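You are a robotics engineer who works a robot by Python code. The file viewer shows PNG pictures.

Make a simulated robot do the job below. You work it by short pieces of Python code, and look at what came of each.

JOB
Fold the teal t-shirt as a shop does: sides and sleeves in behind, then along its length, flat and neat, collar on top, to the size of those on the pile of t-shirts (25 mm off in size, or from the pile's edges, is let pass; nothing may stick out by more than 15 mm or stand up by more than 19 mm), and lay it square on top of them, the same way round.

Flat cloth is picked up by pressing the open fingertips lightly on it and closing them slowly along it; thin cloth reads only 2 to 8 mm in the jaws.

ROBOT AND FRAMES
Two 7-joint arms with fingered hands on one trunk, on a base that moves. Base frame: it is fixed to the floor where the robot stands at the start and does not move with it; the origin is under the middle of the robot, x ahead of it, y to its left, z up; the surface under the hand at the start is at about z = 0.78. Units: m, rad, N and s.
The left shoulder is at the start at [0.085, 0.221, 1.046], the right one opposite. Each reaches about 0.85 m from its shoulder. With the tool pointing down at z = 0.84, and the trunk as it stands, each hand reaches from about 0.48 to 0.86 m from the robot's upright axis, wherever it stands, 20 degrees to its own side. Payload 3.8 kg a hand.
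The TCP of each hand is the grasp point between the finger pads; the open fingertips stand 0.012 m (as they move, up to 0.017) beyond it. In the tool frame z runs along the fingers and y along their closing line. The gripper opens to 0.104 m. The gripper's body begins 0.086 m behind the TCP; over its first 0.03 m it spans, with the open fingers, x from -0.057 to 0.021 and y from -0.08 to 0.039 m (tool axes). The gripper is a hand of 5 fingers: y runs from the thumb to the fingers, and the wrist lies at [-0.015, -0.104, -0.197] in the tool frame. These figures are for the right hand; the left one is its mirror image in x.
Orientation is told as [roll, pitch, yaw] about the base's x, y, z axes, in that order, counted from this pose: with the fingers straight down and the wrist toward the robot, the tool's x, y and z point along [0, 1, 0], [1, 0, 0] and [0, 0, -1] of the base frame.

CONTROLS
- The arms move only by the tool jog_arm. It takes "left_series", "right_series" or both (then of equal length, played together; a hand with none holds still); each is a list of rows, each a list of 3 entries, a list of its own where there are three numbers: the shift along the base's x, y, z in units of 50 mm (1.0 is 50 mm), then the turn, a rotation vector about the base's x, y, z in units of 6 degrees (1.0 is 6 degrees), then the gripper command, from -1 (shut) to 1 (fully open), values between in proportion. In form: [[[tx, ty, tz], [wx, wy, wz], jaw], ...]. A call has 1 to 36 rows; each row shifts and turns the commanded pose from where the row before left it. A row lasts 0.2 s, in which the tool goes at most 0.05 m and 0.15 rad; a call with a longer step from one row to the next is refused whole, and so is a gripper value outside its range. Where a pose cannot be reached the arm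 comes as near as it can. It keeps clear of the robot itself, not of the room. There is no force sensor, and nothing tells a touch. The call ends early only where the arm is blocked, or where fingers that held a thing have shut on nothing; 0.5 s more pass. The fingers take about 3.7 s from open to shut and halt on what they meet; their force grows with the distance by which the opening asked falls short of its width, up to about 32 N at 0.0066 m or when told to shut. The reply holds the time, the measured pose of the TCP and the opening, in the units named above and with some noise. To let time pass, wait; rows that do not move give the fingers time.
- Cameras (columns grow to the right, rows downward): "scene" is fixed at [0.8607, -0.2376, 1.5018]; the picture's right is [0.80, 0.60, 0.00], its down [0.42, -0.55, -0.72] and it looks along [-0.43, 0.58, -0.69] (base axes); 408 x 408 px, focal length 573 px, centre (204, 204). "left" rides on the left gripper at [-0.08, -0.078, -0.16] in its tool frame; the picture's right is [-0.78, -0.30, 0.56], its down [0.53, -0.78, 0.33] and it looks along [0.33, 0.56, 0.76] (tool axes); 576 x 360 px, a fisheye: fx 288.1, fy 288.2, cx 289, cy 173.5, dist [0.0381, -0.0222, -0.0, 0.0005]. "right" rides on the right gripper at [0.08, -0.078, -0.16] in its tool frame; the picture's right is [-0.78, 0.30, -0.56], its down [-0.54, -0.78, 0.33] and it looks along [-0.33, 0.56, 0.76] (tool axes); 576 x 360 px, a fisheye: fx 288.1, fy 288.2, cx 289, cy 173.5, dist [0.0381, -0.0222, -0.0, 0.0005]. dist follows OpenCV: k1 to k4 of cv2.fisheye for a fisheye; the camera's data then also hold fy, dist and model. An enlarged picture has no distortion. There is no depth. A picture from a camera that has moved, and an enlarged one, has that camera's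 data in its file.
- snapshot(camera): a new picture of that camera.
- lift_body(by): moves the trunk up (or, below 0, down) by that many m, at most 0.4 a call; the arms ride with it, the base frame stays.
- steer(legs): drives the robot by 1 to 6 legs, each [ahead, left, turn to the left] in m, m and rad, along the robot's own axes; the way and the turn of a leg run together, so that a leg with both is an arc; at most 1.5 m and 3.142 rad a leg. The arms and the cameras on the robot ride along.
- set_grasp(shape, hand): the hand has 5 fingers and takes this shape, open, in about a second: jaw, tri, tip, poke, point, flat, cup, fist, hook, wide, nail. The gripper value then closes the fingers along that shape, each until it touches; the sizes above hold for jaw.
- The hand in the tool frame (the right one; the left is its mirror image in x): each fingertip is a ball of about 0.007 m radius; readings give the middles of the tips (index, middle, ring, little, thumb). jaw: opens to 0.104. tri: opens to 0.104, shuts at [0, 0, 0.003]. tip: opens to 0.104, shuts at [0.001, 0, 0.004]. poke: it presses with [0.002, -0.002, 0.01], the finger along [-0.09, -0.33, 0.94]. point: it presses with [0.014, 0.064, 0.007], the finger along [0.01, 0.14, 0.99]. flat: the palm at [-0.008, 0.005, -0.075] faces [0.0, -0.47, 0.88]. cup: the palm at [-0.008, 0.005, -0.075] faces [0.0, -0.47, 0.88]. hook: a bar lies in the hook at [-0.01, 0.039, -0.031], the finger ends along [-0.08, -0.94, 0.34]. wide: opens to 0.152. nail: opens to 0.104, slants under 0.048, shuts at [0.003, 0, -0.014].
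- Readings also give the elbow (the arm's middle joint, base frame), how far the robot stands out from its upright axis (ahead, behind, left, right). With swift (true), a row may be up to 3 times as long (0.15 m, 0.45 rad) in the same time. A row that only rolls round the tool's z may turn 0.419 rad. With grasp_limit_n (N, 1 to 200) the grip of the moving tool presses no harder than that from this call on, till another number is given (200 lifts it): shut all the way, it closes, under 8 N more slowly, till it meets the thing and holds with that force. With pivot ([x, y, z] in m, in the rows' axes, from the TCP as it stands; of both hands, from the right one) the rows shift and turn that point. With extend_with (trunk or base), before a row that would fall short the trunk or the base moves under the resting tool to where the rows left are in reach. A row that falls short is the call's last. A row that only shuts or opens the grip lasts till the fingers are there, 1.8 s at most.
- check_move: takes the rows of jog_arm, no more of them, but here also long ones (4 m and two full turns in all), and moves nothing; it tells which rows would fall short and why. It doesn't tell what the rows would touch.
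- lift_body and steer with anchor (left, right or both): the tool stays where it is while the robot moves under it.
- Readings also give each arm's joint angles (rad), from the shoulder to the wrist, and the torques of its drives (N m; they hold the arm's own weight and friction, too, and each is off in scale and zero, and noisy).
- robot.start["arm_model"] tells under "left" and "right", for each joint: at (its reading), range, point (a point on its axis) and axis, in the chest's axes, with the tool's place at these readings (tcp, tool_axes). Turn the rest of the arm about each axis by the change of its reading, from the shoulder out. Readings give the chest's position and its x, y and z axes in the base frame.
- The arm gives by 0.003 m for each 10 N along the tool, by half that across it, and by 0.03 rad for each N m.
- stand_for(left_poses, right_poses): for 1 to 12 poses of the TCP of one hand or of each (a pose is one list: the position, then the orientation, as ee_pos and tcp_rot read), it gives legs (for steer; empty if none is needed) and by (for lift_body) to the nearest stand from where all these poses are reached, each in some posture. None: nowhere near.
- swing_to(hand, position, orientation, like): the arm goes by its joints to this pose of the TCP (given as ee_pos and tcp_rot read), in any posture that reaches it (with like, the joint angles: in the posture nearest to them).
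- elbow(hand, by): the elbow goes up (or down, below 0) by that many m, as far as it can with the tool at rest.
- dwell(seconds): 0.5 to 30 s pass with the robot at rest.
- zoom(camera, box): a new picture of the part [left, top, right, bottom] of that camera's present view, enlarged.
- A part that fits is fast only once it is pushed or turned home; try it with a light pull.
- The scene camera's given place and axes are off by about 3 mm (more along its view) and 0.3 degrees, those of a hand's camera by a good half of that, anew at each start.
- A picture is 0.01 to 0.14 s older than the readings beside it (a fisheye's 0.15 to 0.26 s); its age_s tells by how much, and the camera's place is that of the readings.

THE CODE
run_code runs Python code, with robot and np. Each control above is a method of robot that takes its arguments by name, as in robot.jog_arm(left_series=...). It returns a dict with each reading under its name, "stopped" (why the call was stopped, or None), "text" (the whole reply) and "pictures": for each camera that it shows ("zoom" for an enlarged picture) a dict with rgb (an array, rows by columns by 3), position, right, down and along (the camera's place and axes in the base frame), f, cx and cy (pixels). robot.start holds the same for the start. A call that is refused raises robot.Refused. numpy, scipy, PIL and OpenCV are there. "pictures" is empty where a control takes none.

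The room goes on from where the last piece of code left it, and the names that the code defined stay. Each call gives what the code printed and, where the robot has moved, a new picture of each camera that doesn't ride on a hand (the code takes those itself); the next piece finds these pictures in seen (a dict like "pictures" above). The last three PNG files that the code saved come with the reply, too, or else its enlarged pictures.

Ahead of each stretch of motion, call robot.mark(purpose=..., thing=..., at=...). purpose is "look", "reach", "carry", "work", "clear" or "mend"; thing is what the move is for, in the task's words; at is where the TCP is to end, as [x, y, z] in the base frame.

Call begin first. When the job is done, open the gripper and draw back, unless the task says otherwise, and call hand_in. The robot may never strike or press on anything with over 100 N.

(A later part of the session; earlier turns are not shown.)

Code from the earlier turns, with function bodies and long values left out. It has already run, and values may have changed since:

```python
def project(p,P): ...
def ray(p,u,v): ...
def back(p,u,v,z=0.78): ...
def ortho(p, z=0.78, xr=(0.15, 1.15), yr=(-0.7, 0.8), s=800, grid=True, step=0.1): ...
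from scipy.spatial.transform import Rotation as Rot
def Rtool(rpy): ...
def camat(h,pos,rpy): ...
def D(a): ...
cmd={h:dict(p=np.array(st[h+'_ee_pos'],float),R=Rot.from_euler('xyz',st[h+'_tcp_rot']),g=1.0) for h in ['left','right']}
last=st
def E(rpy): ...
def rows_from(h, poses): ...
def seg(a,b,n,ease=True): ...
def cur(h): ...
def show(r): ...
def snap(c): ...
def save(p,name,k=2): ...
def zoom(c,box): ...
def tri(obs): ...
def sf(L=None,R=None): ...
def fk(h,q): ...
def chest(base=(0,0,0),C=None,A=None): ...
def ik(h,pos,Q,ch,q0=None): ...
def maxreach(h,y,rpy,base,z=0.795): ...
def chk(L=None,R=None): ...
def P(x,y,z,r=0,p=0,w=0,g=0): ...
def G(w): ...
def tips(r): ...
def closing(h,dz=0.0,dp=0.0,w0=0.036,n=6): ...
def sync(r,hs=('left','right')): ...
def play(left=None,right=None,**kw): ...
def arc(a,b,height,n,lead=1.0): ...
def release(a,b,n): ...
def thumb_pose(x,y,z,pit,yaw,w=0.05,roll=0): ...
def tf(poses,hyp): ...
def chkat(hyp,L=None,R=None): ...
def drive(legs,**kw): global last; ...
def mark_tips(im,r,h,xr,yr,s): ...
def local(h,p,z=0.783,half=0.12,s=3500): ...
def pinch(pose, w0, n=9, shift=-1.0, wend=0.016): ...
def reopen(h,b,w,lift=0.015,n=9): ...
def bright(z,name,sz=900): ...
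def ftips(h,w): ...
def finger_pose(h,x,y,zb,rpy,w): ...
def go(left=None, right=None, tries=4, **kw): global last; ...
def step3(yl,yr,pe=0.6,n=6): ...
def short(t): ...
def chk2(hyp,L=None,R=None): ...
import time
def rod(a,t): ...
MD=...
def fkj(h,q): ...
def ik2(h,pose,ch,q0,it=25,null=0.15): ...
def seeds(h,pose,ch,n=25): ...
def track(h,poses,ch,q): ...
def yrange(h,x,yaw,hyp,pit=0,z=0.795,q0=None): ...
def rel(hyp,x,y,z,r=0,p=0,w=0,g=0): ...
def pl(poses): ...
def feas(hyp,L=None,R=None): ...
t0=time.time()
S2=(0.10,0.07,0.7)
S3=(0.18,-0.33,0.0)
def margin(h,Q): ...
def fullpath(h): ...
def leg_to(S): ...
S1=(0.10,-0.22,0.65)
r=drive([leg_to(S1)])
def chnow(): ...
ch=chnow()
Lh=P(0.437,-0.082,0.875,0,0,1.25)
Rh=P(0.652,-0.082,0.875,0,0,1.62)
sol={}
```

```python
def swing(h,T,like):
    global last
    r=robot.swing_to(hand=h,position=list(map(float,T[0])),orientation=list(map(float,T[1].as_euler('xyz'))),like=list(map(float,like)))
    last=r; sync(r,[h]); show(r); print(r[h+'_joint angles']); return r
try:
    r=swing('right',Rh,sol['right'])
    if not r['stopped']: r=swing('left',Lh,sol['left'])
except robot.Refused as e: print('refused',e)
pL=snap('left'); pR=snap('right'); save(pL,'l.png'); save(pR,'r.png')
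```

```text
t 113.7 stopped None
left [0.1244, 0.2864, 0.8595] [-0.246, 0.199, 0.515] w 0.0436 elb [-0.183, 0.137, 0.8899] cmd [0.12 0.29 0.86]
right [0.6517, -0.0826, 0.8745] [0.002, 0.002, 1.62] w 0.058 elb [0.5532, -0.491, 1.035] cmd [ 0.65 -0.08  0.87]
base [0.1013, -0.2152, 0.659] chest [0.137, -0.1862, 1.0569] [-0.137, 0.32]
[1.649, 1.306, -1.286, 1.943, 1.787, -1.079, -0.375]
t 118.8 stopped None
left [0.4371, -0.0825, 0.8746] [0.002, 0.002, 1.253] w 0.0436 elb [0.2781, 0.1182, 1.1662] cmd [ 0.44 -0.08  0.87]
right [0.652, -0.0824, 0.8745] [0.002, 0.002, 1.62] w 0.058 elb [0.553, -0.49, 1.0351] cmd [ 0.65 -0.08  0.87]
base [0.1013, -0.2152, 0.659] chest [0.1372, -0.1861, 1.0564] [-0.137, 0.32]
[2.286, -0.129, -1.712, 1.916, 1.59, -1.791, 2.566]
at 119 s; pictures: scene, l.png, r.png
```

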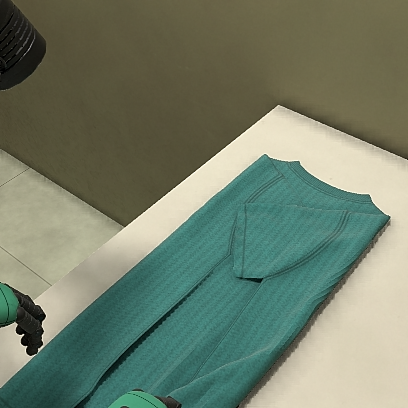

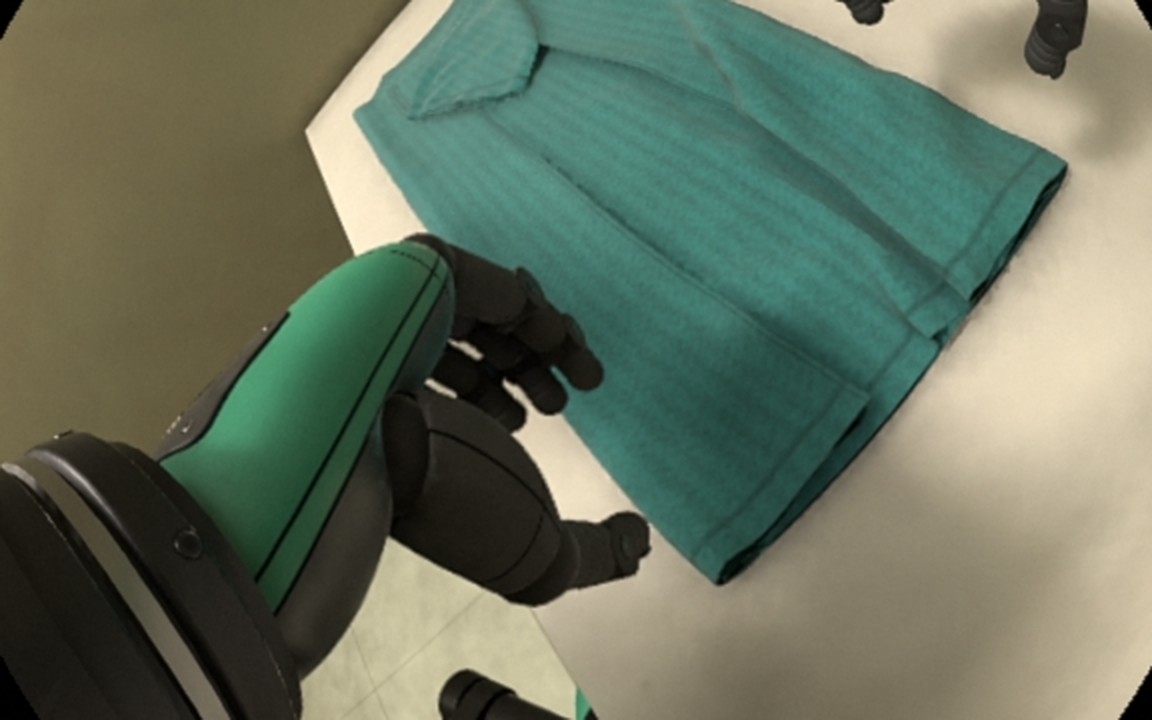

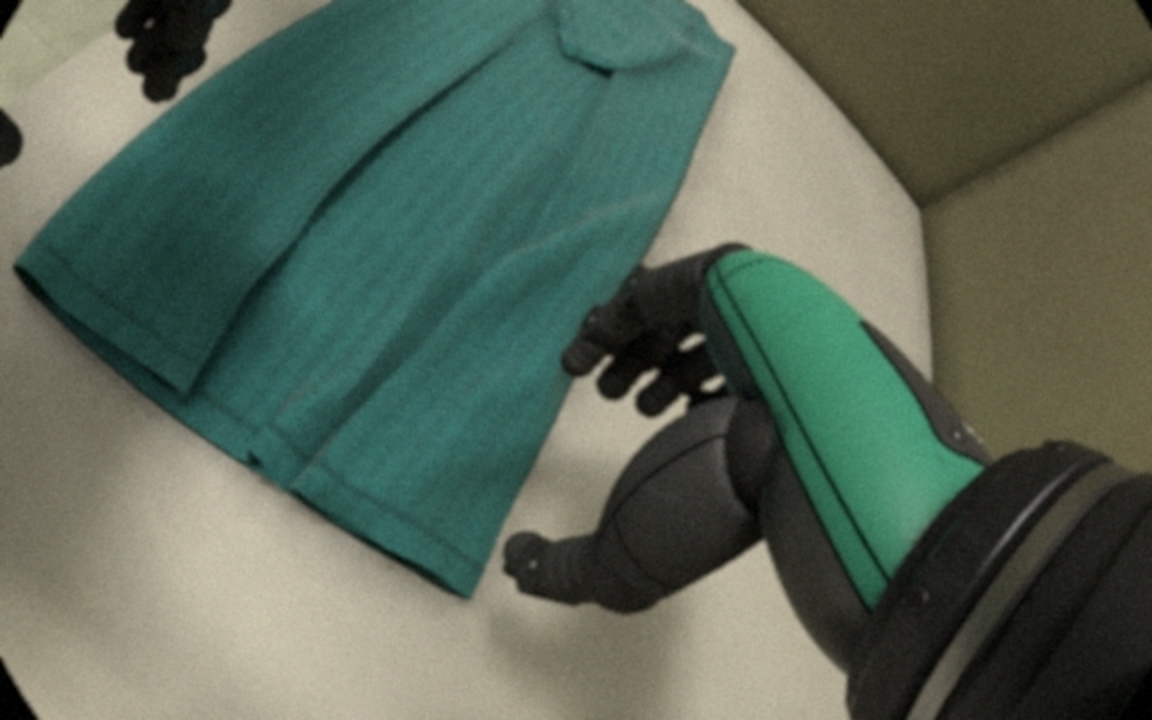

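```python
np.set_printoptions(precision=4,suppress=True,linewidth=200)
kw2=dict(z=0.785,xr=(0.35,0.75),yr=(-0.2,0.6),s=1500,step=0.05)
def mt(im,h,kw): return mark_tips(im,last,h,kw['xr'],kw['yr'],kw['s'])
mt(ortho(pL,**kw2),'left',kw2).save('l.png'); mt(ortho(pR,**kw2),'right',kw2).save('r.png')
print('near corner',back(pL,721/2,585/2,0.785),back(pR,14/2,268/2,0.785),tri([(pL,721/2,585/2),(pR,14/2,268/2)]))
print('far corner',back(pL,1068/2,166/2,0.785),back(pR,471/2,598/2,0.785),tri([(pL,1068/2,166/2),(pR,471/2,598/2)]))
L0=P(0.437,-0.082,0.795,0,0,1.25); R0_=P(0.652,-0.082,0.795,0,0,1.62)
print(chk([L0,P(0.44,-0.05,0.9,0,0.1,1.25),P(0.44,0.03,0.965,0,0.2,1.25),P(0.445,0.12,0.9,0,0.4,1.25),P(0.445,0.15,0.82,0,0.5,1.25),P(0.445,0.25,0.82,0,-0.15,1.25)],
          [R0_,P(0.655,-0.05,0.9,0,0.1,1.62),P(0.66,0.03,0.965,0,0.2,1.62),P(0.668,0.12,0.9,0,0.4,1.62),P(0.668,0.15,0.82,0,0.5,1.62),P(0.668,0.25,0.82,0,-0.15,1.62)]))
```

```text
near corner [ 0.4166 -0.1254  0.785 ] [ 0.4226 -0.1244  0.785 ] (array([ 0.4113, -0.1214,  0.7666]), [0.0001, 0.0001])
far corner [ 0.6704 -0.129   0.785 ] [ 0.6785 -0.1269  0.785 ] (array([ 0.689 , -0.1234,  0.7594]), [0.0003, 0.0003])
every row is in reach
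at 119 s; pictures: scene, l.png, r.png
```

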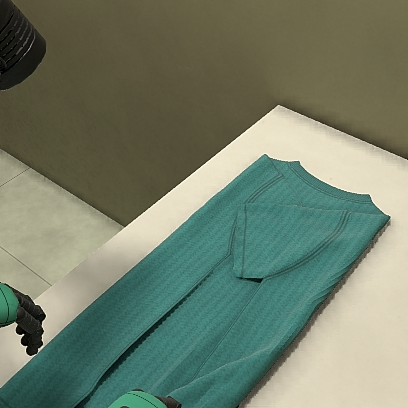

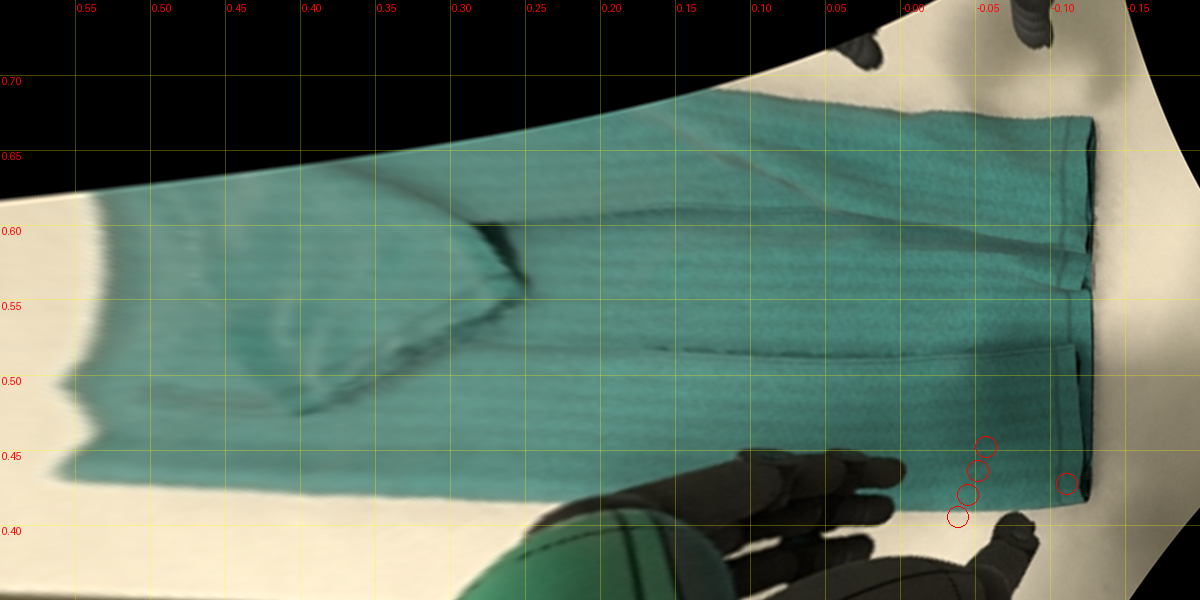

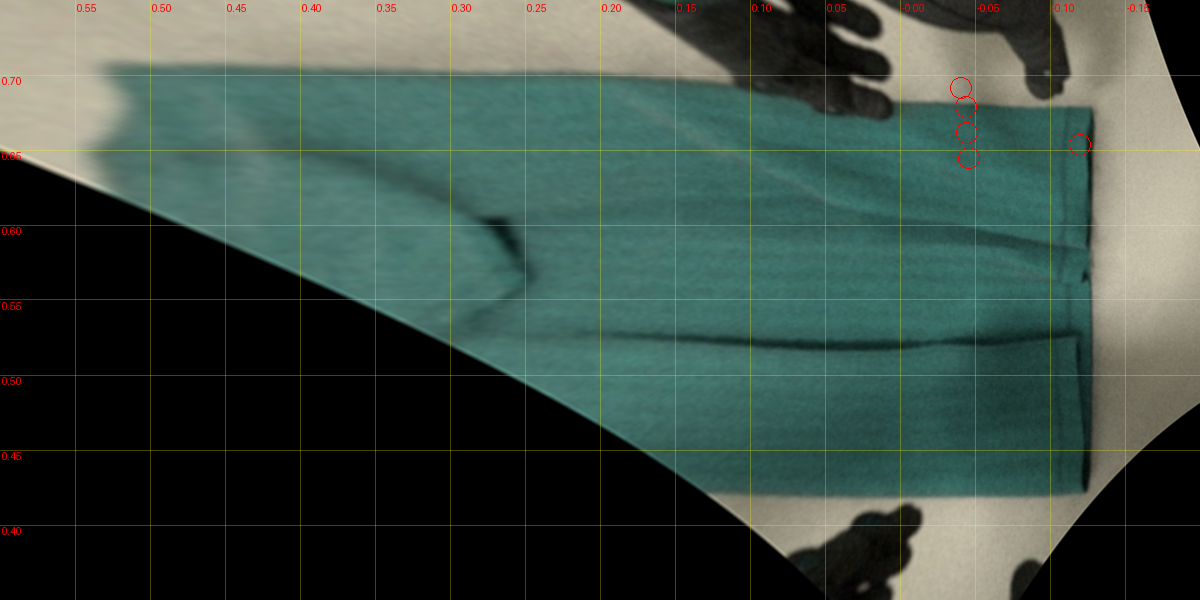

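```python
cmd['left']['g']=G(0.045); cmd['right']['g']=G(0.06)
Lg=P(0.441,-0.077,0.7955,0,-0.03,1.25,G(0.062)); Rg=P(0.657,-0.077,0.796,0,-0.03,1.62,G(0.062))
def descend(h,T,n=7):
    p,R,g=cur(h); a=(np.r_[T[0][:2],T[0][2]+0.02],T[1],T[2]); return seg((p,R,g),a,n-3)+seg(a,T,3)
r=go(left=descend('left',Lg),right=descend('right',Rg)); tips(r)
bright(zoom('left',[250,130,420,300]),'l.png',800); bright(zoom('right',[160,130,330,300]),'r.png',800)
```

```text
t 120.6 stopped None
left [0.4409, -0.0774, 0.7967] [-0.002, -0.026, 1.25] w 0.0612 elb [0.3001, 0.1309, 1.0631] cmd [ 0.441  -0.077   0.7955]
right [0.6577, -0.0772, 0.7961] [-0.004, -0.028, 1.621] w 0.06 elb [0.5519, -0.49, 1.0181] cmd [ 0.657 -0.077  0.796]
base [0.1013, -0.2152, 0.659] chest [0.1369, -0.1862, 1.0565] [-0.137, 0.32]
left tips [[-0.0061, 0.0379, 0.0041], [0.0106, 0.0383, 0.0043], [0.0289, 0.0379, 0.0004], [0.043, 0.0417, -0.012], [0.0007, -0.0393, 0.0035]] tq [10.29, 0.97, 6.16, 0.89, -0.29, -0.61, 0.0]
right tips [[0.0059, 0.0383, 0.0038], [-0.0111, 0.0375, 0.0049], [-0.0282, 0.0375, -0.0003], [-0.0422, 0.0401, -0.0123], [0.0004, -0.0378, 0.0032]] tq [11.82, 2.29, 8.81, 1.81, 0.29, 0.43, 0.03]
at 121 s; pictures: scene, l.png, r.png
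```

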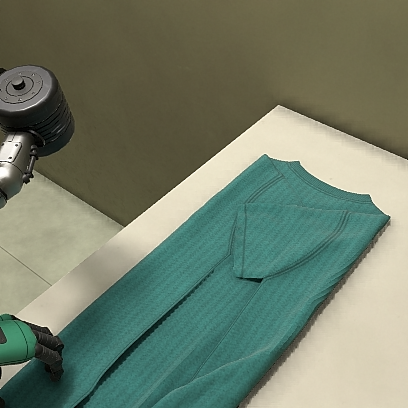

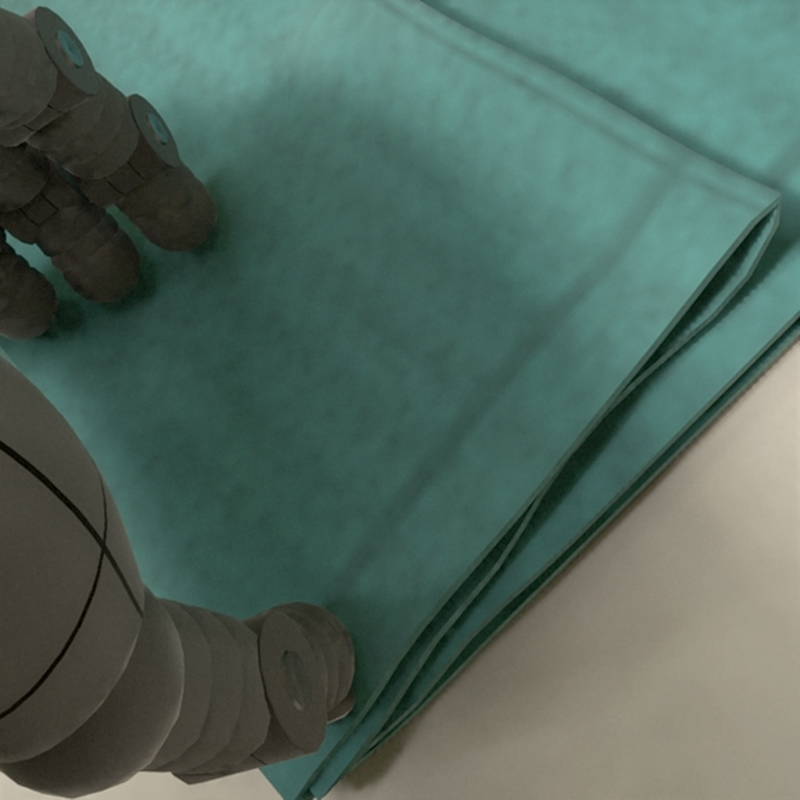

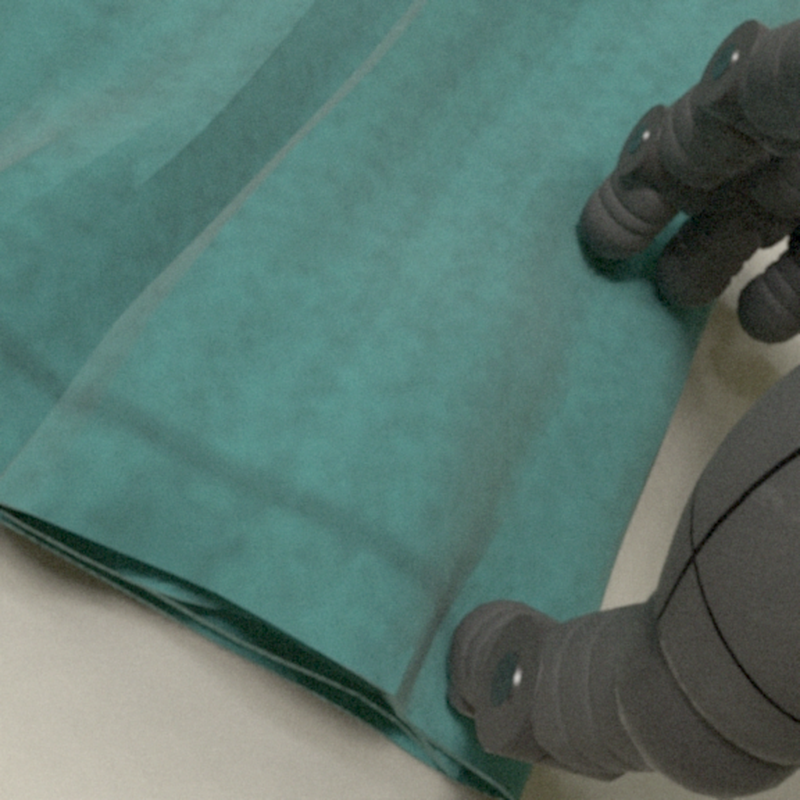

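```python
Lg=P(0.441,-0.077,0.7943,0,-0.03,1.25,G(0.062)); Rg=P(0.657,-0.077,0.7935,0,-0.035,1.62,G(0.062))
r=go(left=[Lg],right=[Rg]); tips(r)
dl=r['left_ee_pos'][2]-Lg[0][2]; dr=r['right_ee_pos'][2]-Rg[0][2]; print(dl,dr)
if dl<0.0015: Lg[0][2]-=0.0018-dl
if dr<0.0015: Rg[0][2]-=0.0018-dr
r=go(left=pinch(Lg,0.062,9,0,0.026)[:-1],right=pinch(Rg,0.062,9,0,0.026)[:-1]); tips(r)
bright(zoom('left',[250,130,420,300]),'l.png',900); bright(zoom('right',[160,130,330,300]),'r.png',900)
```

```text
t 121.3 stopped None
left [0.4406, -0.0767, 0.796] [-0.002, -0.026, 1.25] w 0.0614 elb [0.2988, 0.1329, 1.0562] cmd [ 0.441  -0.077   0.7943]
right [0.6577, -0.0768, 0.7958] [0.0, -0.035, 1.62] w 0.0632 elb [0.5519, -0.49, 1.0181] cmd [ 0.657  -0.077   0.7935]
base [0.1013, -0.2152, 0.659] chest [0.1361, -0.1861, 1.0575] [-0.137, 0.32]
left tips [[-0.0061, 0.0379, 0.0041], [0.0106, 0.0383, 0.0043], [0.0289, 0.0379, 0.0004], [0.043, 0.0417, -0.012], [0.0007, -0.0393, 0.0035]] tq [9.18, 0.19, 5.54, 0.4, -0.31, -0.47, 0.02]
right tips [[0.0059, 0.0383, 0.0038], [-0.0111, 0.0375, 0.0049], [-0.0282, 0.0375, -0.0003], [-0.0422, 0.0401, -0.0123], [0.0008, -0.0396, 0.003]] tq [10.73, 1.55, 7.46, 1.2, -0.01, 0.19, -0.01]
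0.0017000000000000348 0.0022999999999999687
t 124.8 stopped None
left [0.4411, -0.0768, 0.7952] [-0.002, -0.028, 1.25] w 0.0232 elb [0.2988, 0.1329, 1.0562] cmd [ 0.441  -0.077   0.7943]
right [0.6579, -0.0769, 0.7944] [0.002, -0.035, 1.621] w 0.0218 elb [0.5519, -0.49, 1.0181] cmd [ 0.657  -0.077   0.7935]
base [0.1013, -0.2152, 0.659] chest [0.1368, -0.1859, 1.0572] [-0.137, 0.32]
left tips [[-0.0058, 0.0138, 0.002], [0.0104, 0.0172, 0.003], [0.0277, 0.0139, 0.0008], [0.043, 0.0172, -0.0122], [-0.0006, -0.0083, -0.0003]] tq [9.83, -0.09, 6.29, 0.66, -0.36, -0.5, 0.02]
right tips [[0.0063, 0.0166, 0.0035], [-0.0109, 0.018, 0.0036], [-0.0276, 0.0164, 0.001], [-0.042, 0.0176, -0.012], [0.0009, -0.0082, -0.0002]] tq [11.07, 2.29, 8.4, 1.7, 0.29, 0.45, -0.02]
at 125 s; pictures: scene, l.png, r.png
```

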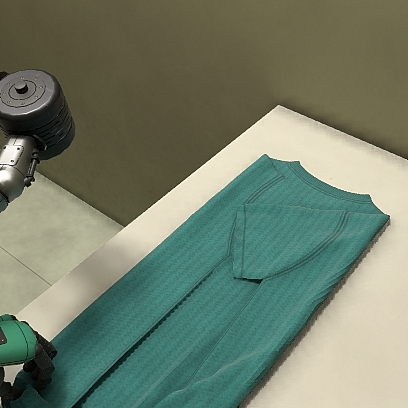

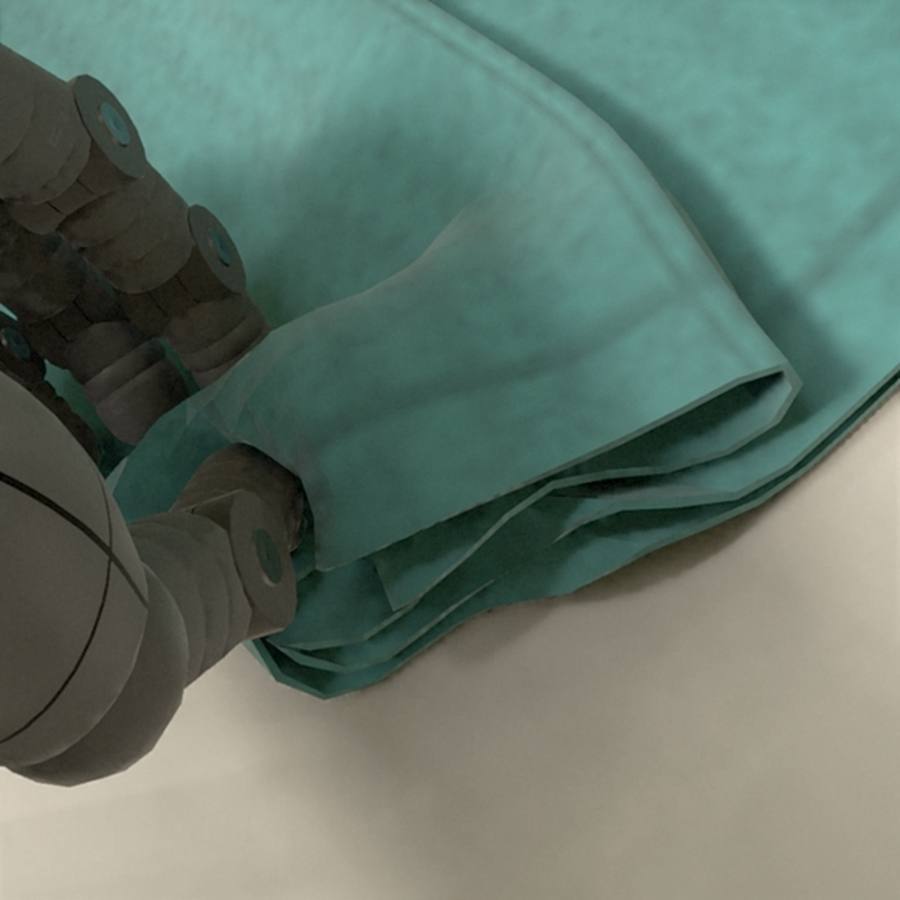

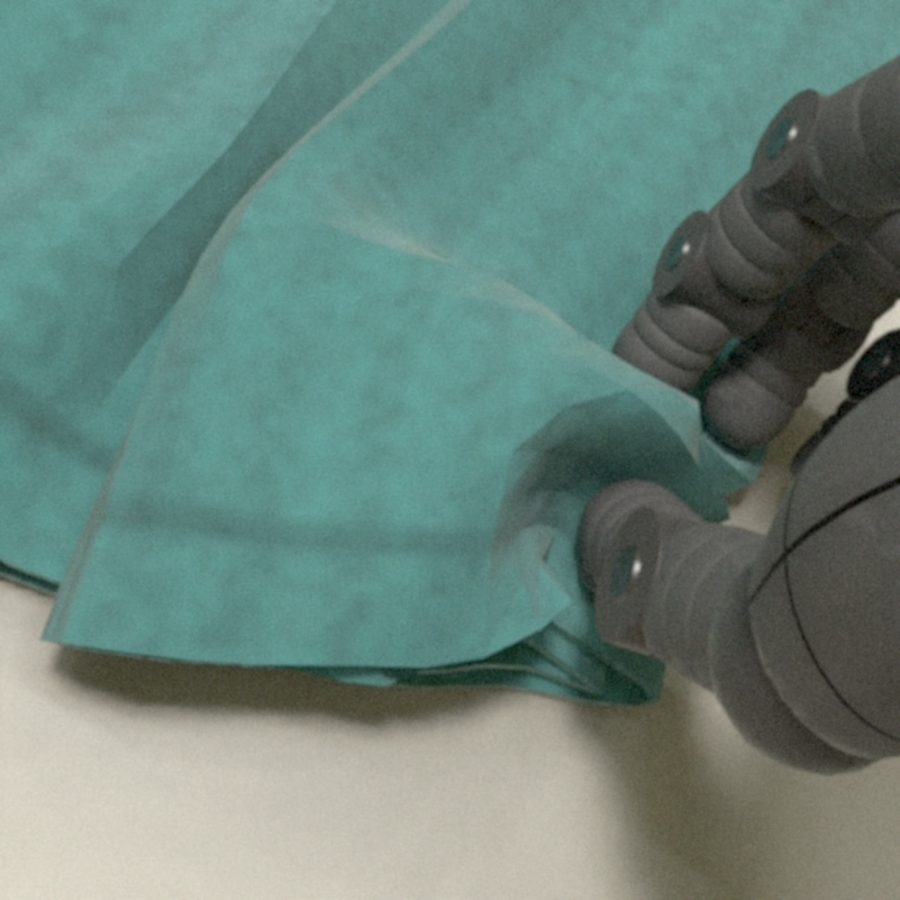

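```python
r=go(left=[(Lg[0],Lg[1],-1)],right=[(Rg[0],Rg[1],-1)],grasp_limit_n=14); tips(r)
robot.mark(purpose='work',thing='teal t-shirt: fold the hem up to the shoulders',at=[0.668,0.43,0.82])
L1=P(0.438,-0.062,0.865,0,0.05,1.25,-1); R1=P(0.661,-0.062,0.865,0,0.05,1.62,-1)
r=play(left=seg(cur('left'),L1,4),right=seg(cur('right'),R1,4)); tips(r)
pL=snap('left'); pR=snap('right'); save(pL,'l.png'); save(pR,'r.png')
```

```text
t 126.2 stopped None
left [0.4412, -0.0769, 0.7954] [-0.002, -0.028, 1.25] w 0.012 elb [0.2988, 0.1329, 1.0562] cmd [ 0.441  -0.077   0.7943]
right [0.6579, -0.0769, 0.7946] [0.002, -0.037, 1.621] w 0.0136 elb [0.5519, -0.49, 1.0181] cmd [ 0.657  -0.077   0.7935]
base [0.1013, -0.2152, 0.659] chest [0.1368, -0.186, 1.0572] [-0.137, 0.32]
left tips [[-0.0064, 0.0102, 0.0029], [0.011, 0.0122, 0.0037], [0.0277, 0.0099, 0.0015], [0.043, 0.0114, -0.0113], [-0.001, -0.0041, -0.0007]] tq [10.12, 0.32, 6.05, 0.65, -0.27, -0.47, 0.03]
right tips [[0.0068, 0.0135, 0.0034], [-0.012, 0.0145, 0.0024], [-0.0277, 0.0111, -0.0001], [-0.0426, 0.0133, -0.0113], [0.0014, -0.0053, 0.0001]] tq [10.98, 2.1, 8.2, 1.39, 0.21, 0.34, 0.0]
t 128.3 stopped None
left [0.4382, -0.0613, 0.8653] [0.002, 0.047, 1.248] w 0.0088 elb [0.28, 0.16, 1.1011] cmd [ 0.438 -0.062  0.865]
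right [0.6614, -0.0607, 0.8658] [-0.005, 0.045, 1.618] w 0.0092 elb [0.5671, -0.4621, 1.0271] cmd [ 0.661 -0.062  0.865]
base [0.1013, -0.2152, 0.659] chest [0.137, -0.186, 1.0578] [-0.137, 0.32]
left tips [[-0.0055, 0.0108, 0.004], [0.0116, 0.0103, 0.0029], [0.0284, 0.007, -0.0001], [0.042, 0.0094, -0.0127], [-0.001, -0.0041, -0.0007]] tq [10.31, 0.92, 6.31, -0.15, -0.38, -0.51, 0.03]
right tips [[0.0064, 0.0125, 0.0043], [-0.0099, 0.0121, 0.0037], [-0.0282, 0.0085, 0.0005], [-0.0435, 0.01, -0.0123], [0.0007, -0.005, 0.0009]] tq [13.23, 1.03, 8.93, 1.09, 0.21, 0.53, 0.0]
at 128 s; pictures: scene, l.png, r.png
```

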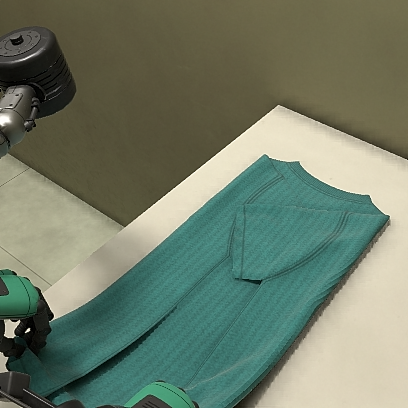

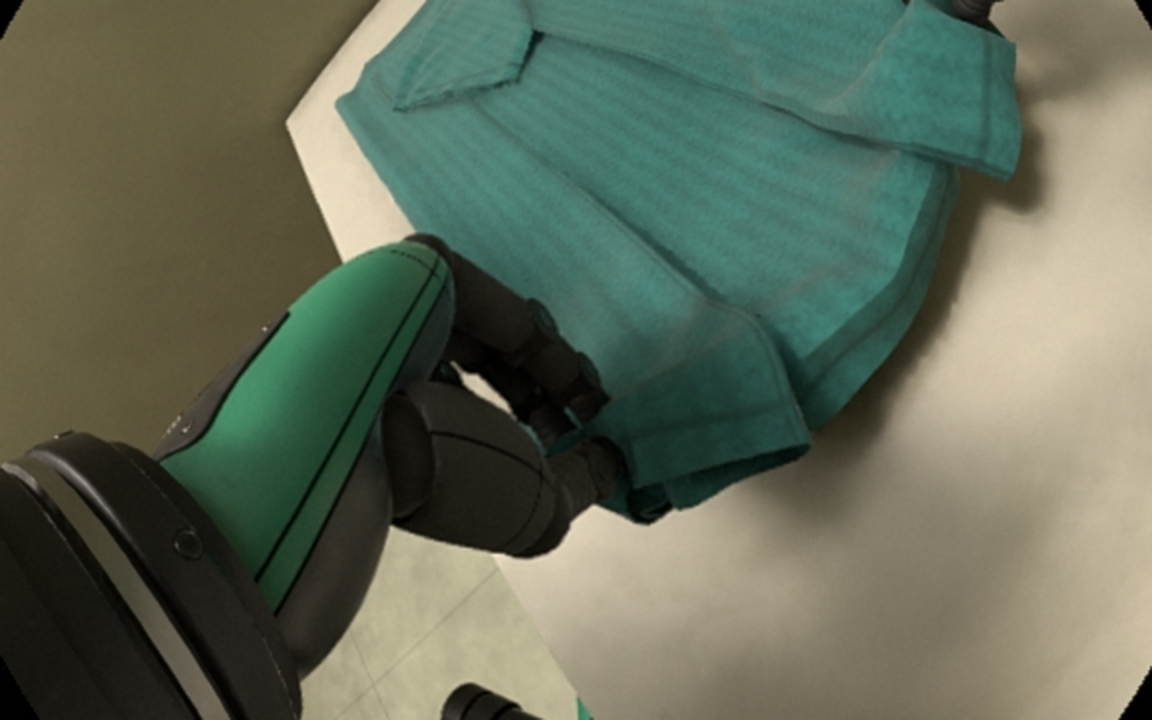

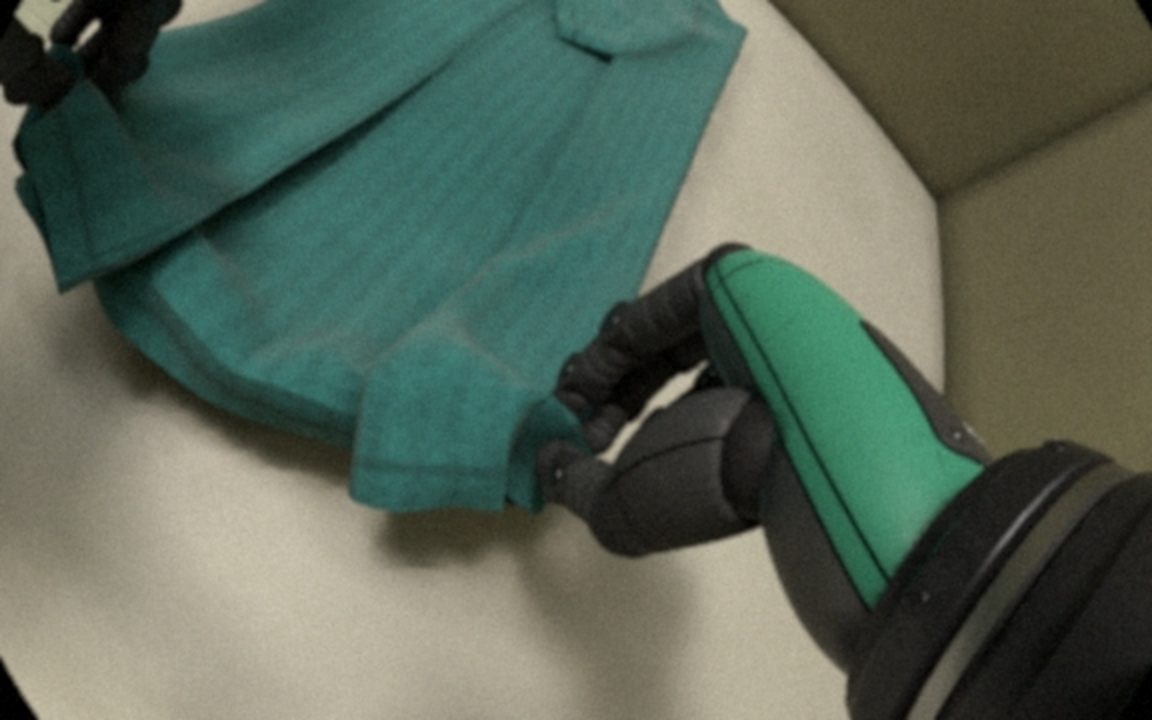

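```python
L2=P(0.440,0.03,0.975,0,0.25,1.3,-1); R2=P(0.668,0.03,0.975,0,0.25,1.62,-1)
def curve(a,ctrl,b,n):
    out=[]; rv=(b[1]*a[1].inv()).as_rotvec()
    for i in range(1,n+1):
        t=i/n; s=0.5*t+0.5*(0.5-0.5*np.cos(np.pi*t))
        out.append(((1-s)**2*a[0]+2*s*(1-s)*np.array(ctrl)+s*s*b[0],Rot.from_rotvec(rv*s)*a[1],a[2]+(b[2]-a[2])*s))
    return out
Ls=curve(cur('left'),[0.439,-0.04,0.94],L2,6); Rs=curve(cur('right'),[0.664,-0.04,0.94],R2,6)
t=chk(Ls,Rs); print(t)
if t.startswith('every'):
    r=play(left=Ls,right=Rs)
    if not r['stopped']:
        b=last['robot x, y, heading']; r=drive([leg_to((b[0],0.10,b[2]))]); print(r['stands out'])
pS=snap('scene'); save(pS,'s.png'); pL=snap('left'); save(pL,'l.png')
```

```text
every row is in reach
t 130.7 stopped None
left [0.4403, 0.0301, 0.9758] [-0.002, 0.248, 1.295] w 0.0086 elb [0.1798, 0.219, 1.1932] cmd [0.44  0.03  0.975]
right [0.6684, 0.0304, 0.9758] [-0.004, 0.251, 1.623] w 0.004 elb [0.5939, -0.316, 1.0792] cmd [0.668 0.03  0.975]
base [0.1013, -0.2153, 0.659] chest [0.1373, -0.1862, 1.0568] [-0.137, 0.32]
t 133.7 stopped None
left [0.4408, 0.3452, 0.9758] [-0.002, 0.246, 1.295] w 0.0086 elb [0.181, 0.5341, 1.1929] cmd [0.4408 0.3452 0.9758]
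right [0.6689, 0.3457, 0.9756] [-0.004, 0.251, 1.621] w 0.004 elb [0.594, -0.0009, 1.079] cmd [0.6689 0.3457 0.9756]
base [0.1036, 0.1001, 0.66] chest [0.1377, 0.129, 1.0568] [-0.137, 0.32]
[0.67, 0.36, 0.36, 0.46]
at 134 s; pictures: scene, s.png, l.png
```

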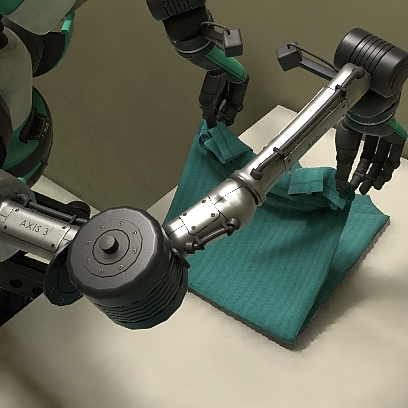

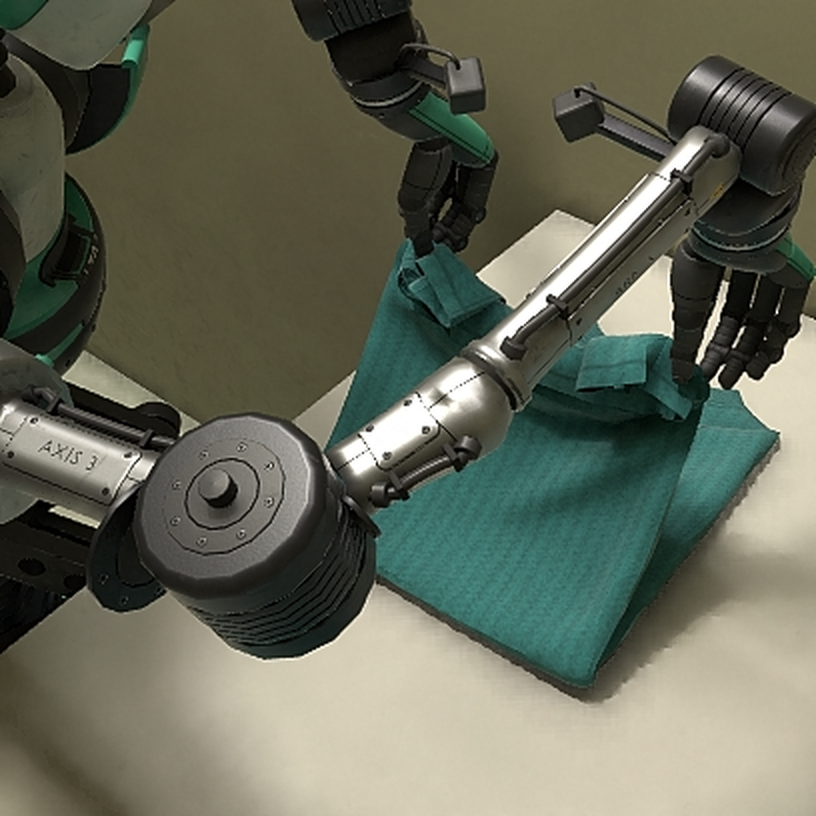

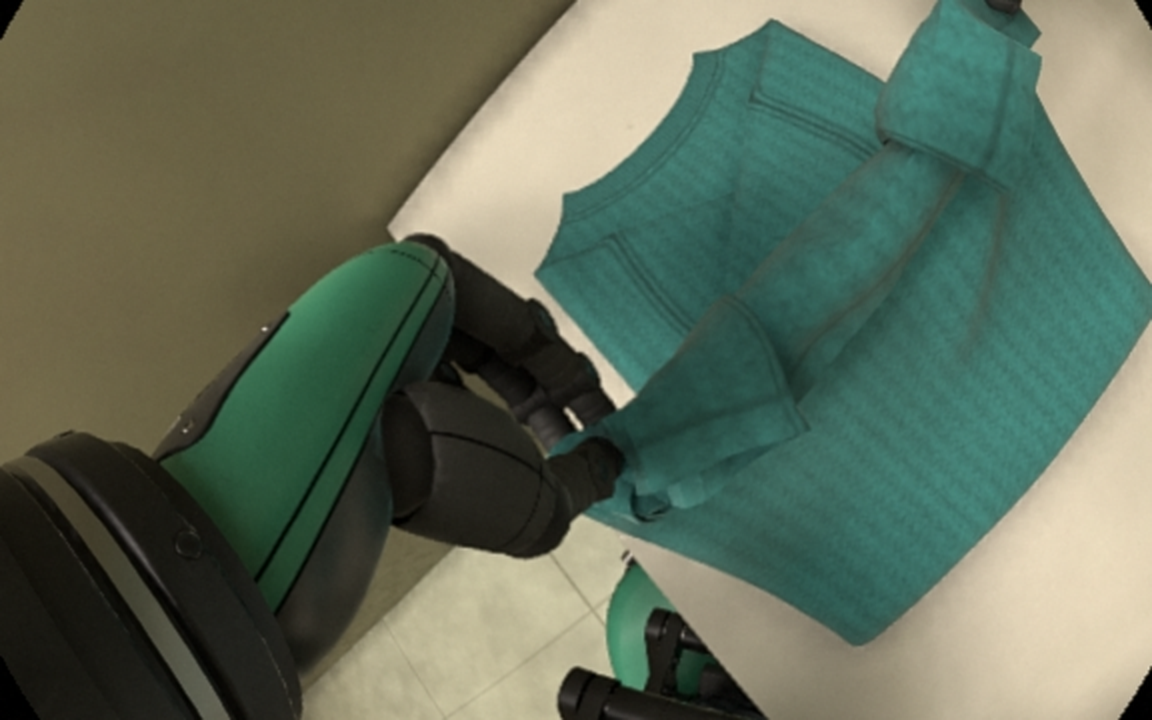

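```python
kw3=dict(z=0.79,xr=(0.35,0.78),yr=(0.1,0.62),s=2200,step=0.02)
print('collar tips',back(pL,564/2,195/2,0.783),back(pL,693/2,54/2,0.783),'shoulders',back(pL,534/2,273/2,0.787),back(pL,772/2,18/2,0.787))
L3=P(0.443,0.455,0.826,0,0.65,1.4,-1); R3=P(0.671,0.452,0.826,0,0.6,1.6,-1)
Ls=curve(cur('left'),[0.442,0.43,0.92],L3,8); Rs=curve(cur('right'),[0.670,0.43,0.92],R3,8)
t=chk(Ls,Rs); print(t)
if t.startswith('every'): r=play(left=Ls,right=Rs); print(r['stands out'])
pS=snap('scene'); save(pS,'s.png'); pL=snap('left'); pR=snap('right'); ortho(pS,**kw3).save('so.png'); ortho(pL,**kw3).save('l.png')
```

```text
collar tips [0.4898 0.5639 0.783 ] [0.6412 0.5571 0.783 ] shoulders [0.4297 0.5363 0.787 ] [0.6993 0.5217 0.787 ]
right hand would fall short: row 8 (row 8: the arm is stretched; short by 0.009 m and 0.017 rad; the last pose is in reach with the trunk moved by -0.05 m; with extend_with the robot looks for a place from which the rows are in reach)
at 134 s; pictures: scene, s.png, so.png, l.png
```

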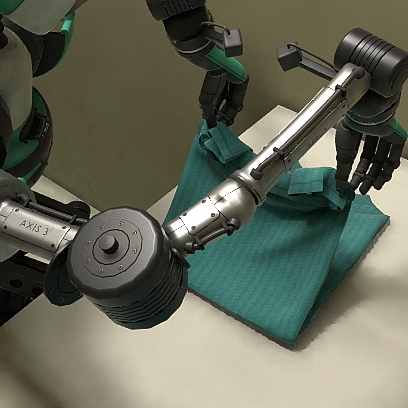

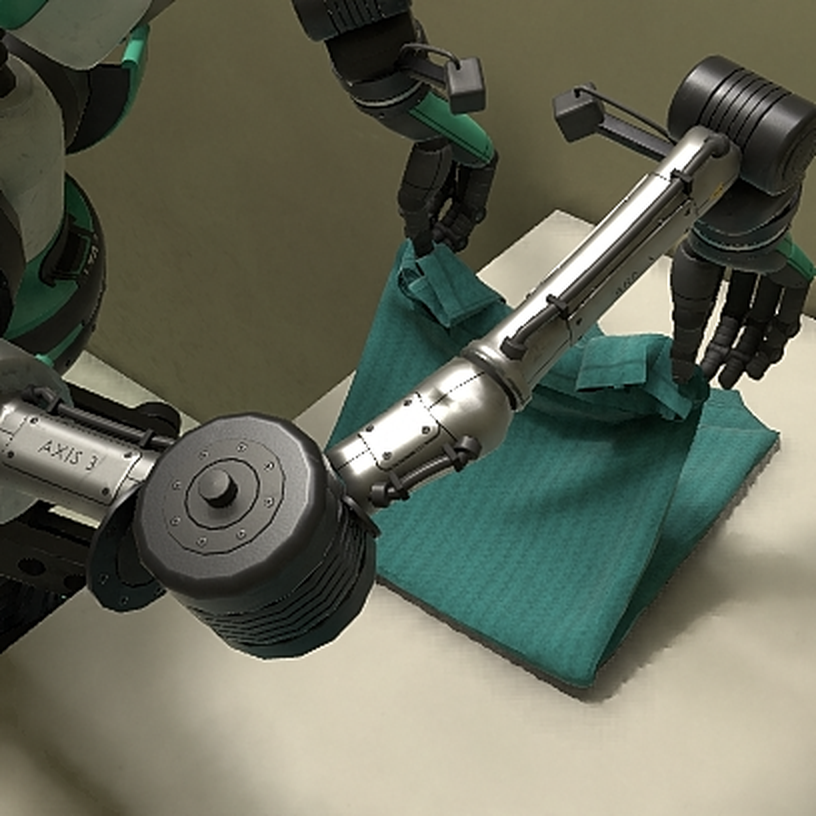

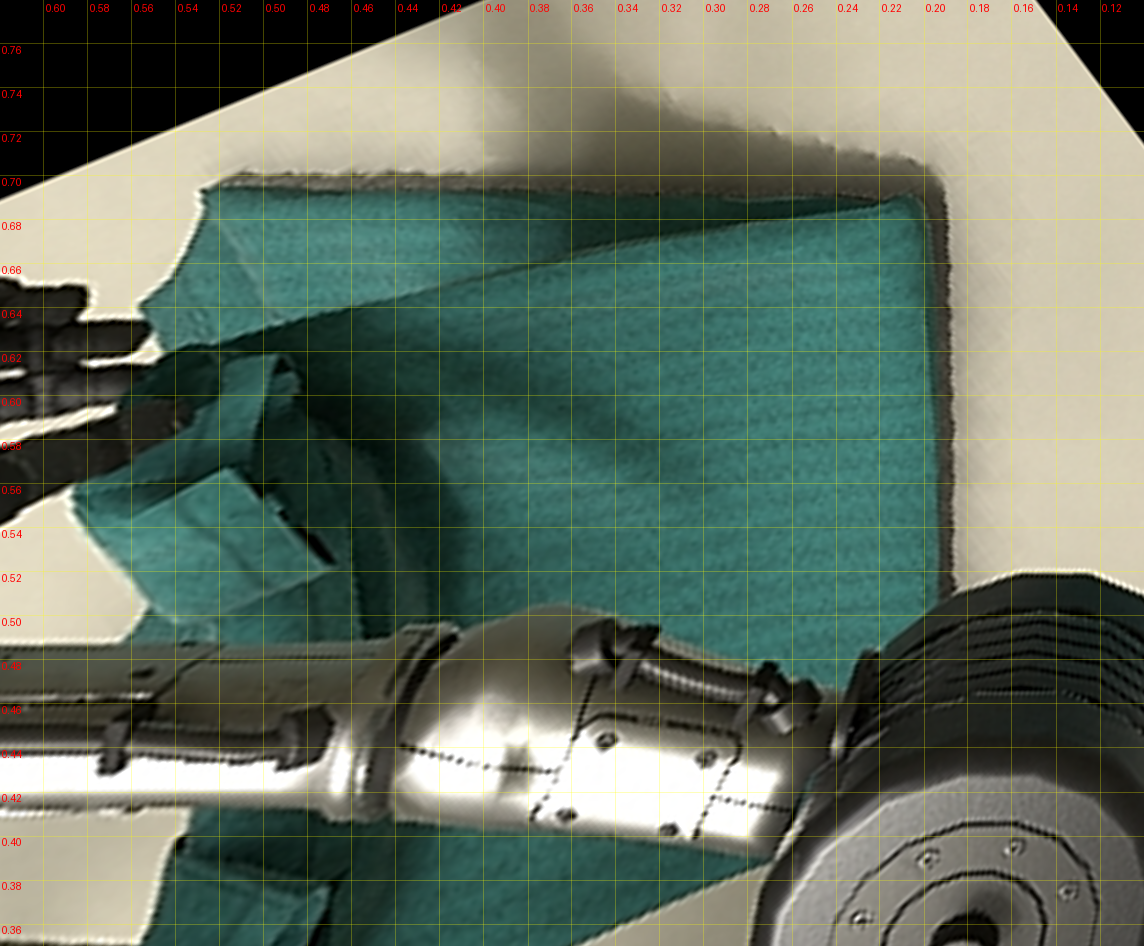

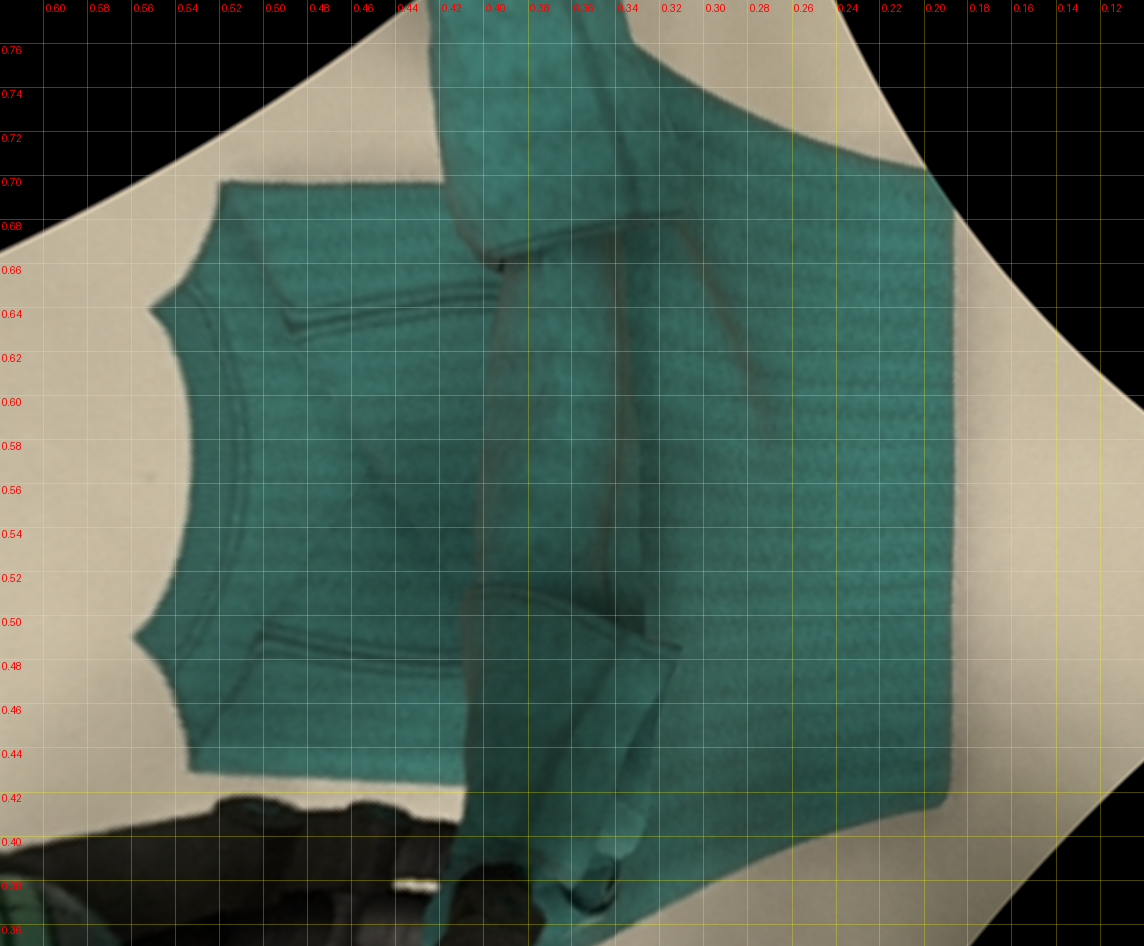

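```python
L3=P(0.448,0.458,0.826,0,0.65,1.4,-1); R3=P(0.675,0.452,0.826,0,0.45,1.6,-1)
Ls=curve(cur('left'),[0.445,0.43,0.92],L3,8); Rs=curve(cur('right'),[0.672,0.43,0.92],R3,8)
t=chk(Ls,Rs); print(t)
if t.startswith('every'): r=play(left=Ls,right=Rs); print(r['stands out'])
pS=snap('scene'); save(pS,'s.png'); pL=snap('left'); pR=snap('right'); ortho(pS,**kw3).save('so.png'); ortho(pL,**kw3).save('l.png')
```

```text
every row is in reach
t 136.0 stopped None
left [0.4473, 0.4578, 0.8259] [0.002, 0.647, 1.403] w 0.0064 elb [0.129, 0.6021, 1.0833] cmd [0.448 0.458 0.826]
right [0.675, 0.4521, 0.8259] [0.0, 0.452, 1.604] w 0.004 elb [0.5389, 0.1521, 1.0369] cmd [0.675 0.452 0.826]
base [0.1036, 0.1, 0.66] chest [0.1376, 0.129, 1.0568] [-0.137, 0.32]
[0.75, 0.36, 0.45, 0.36]
at 136 s; pictures: scene, s.png, so.png, l.png
```

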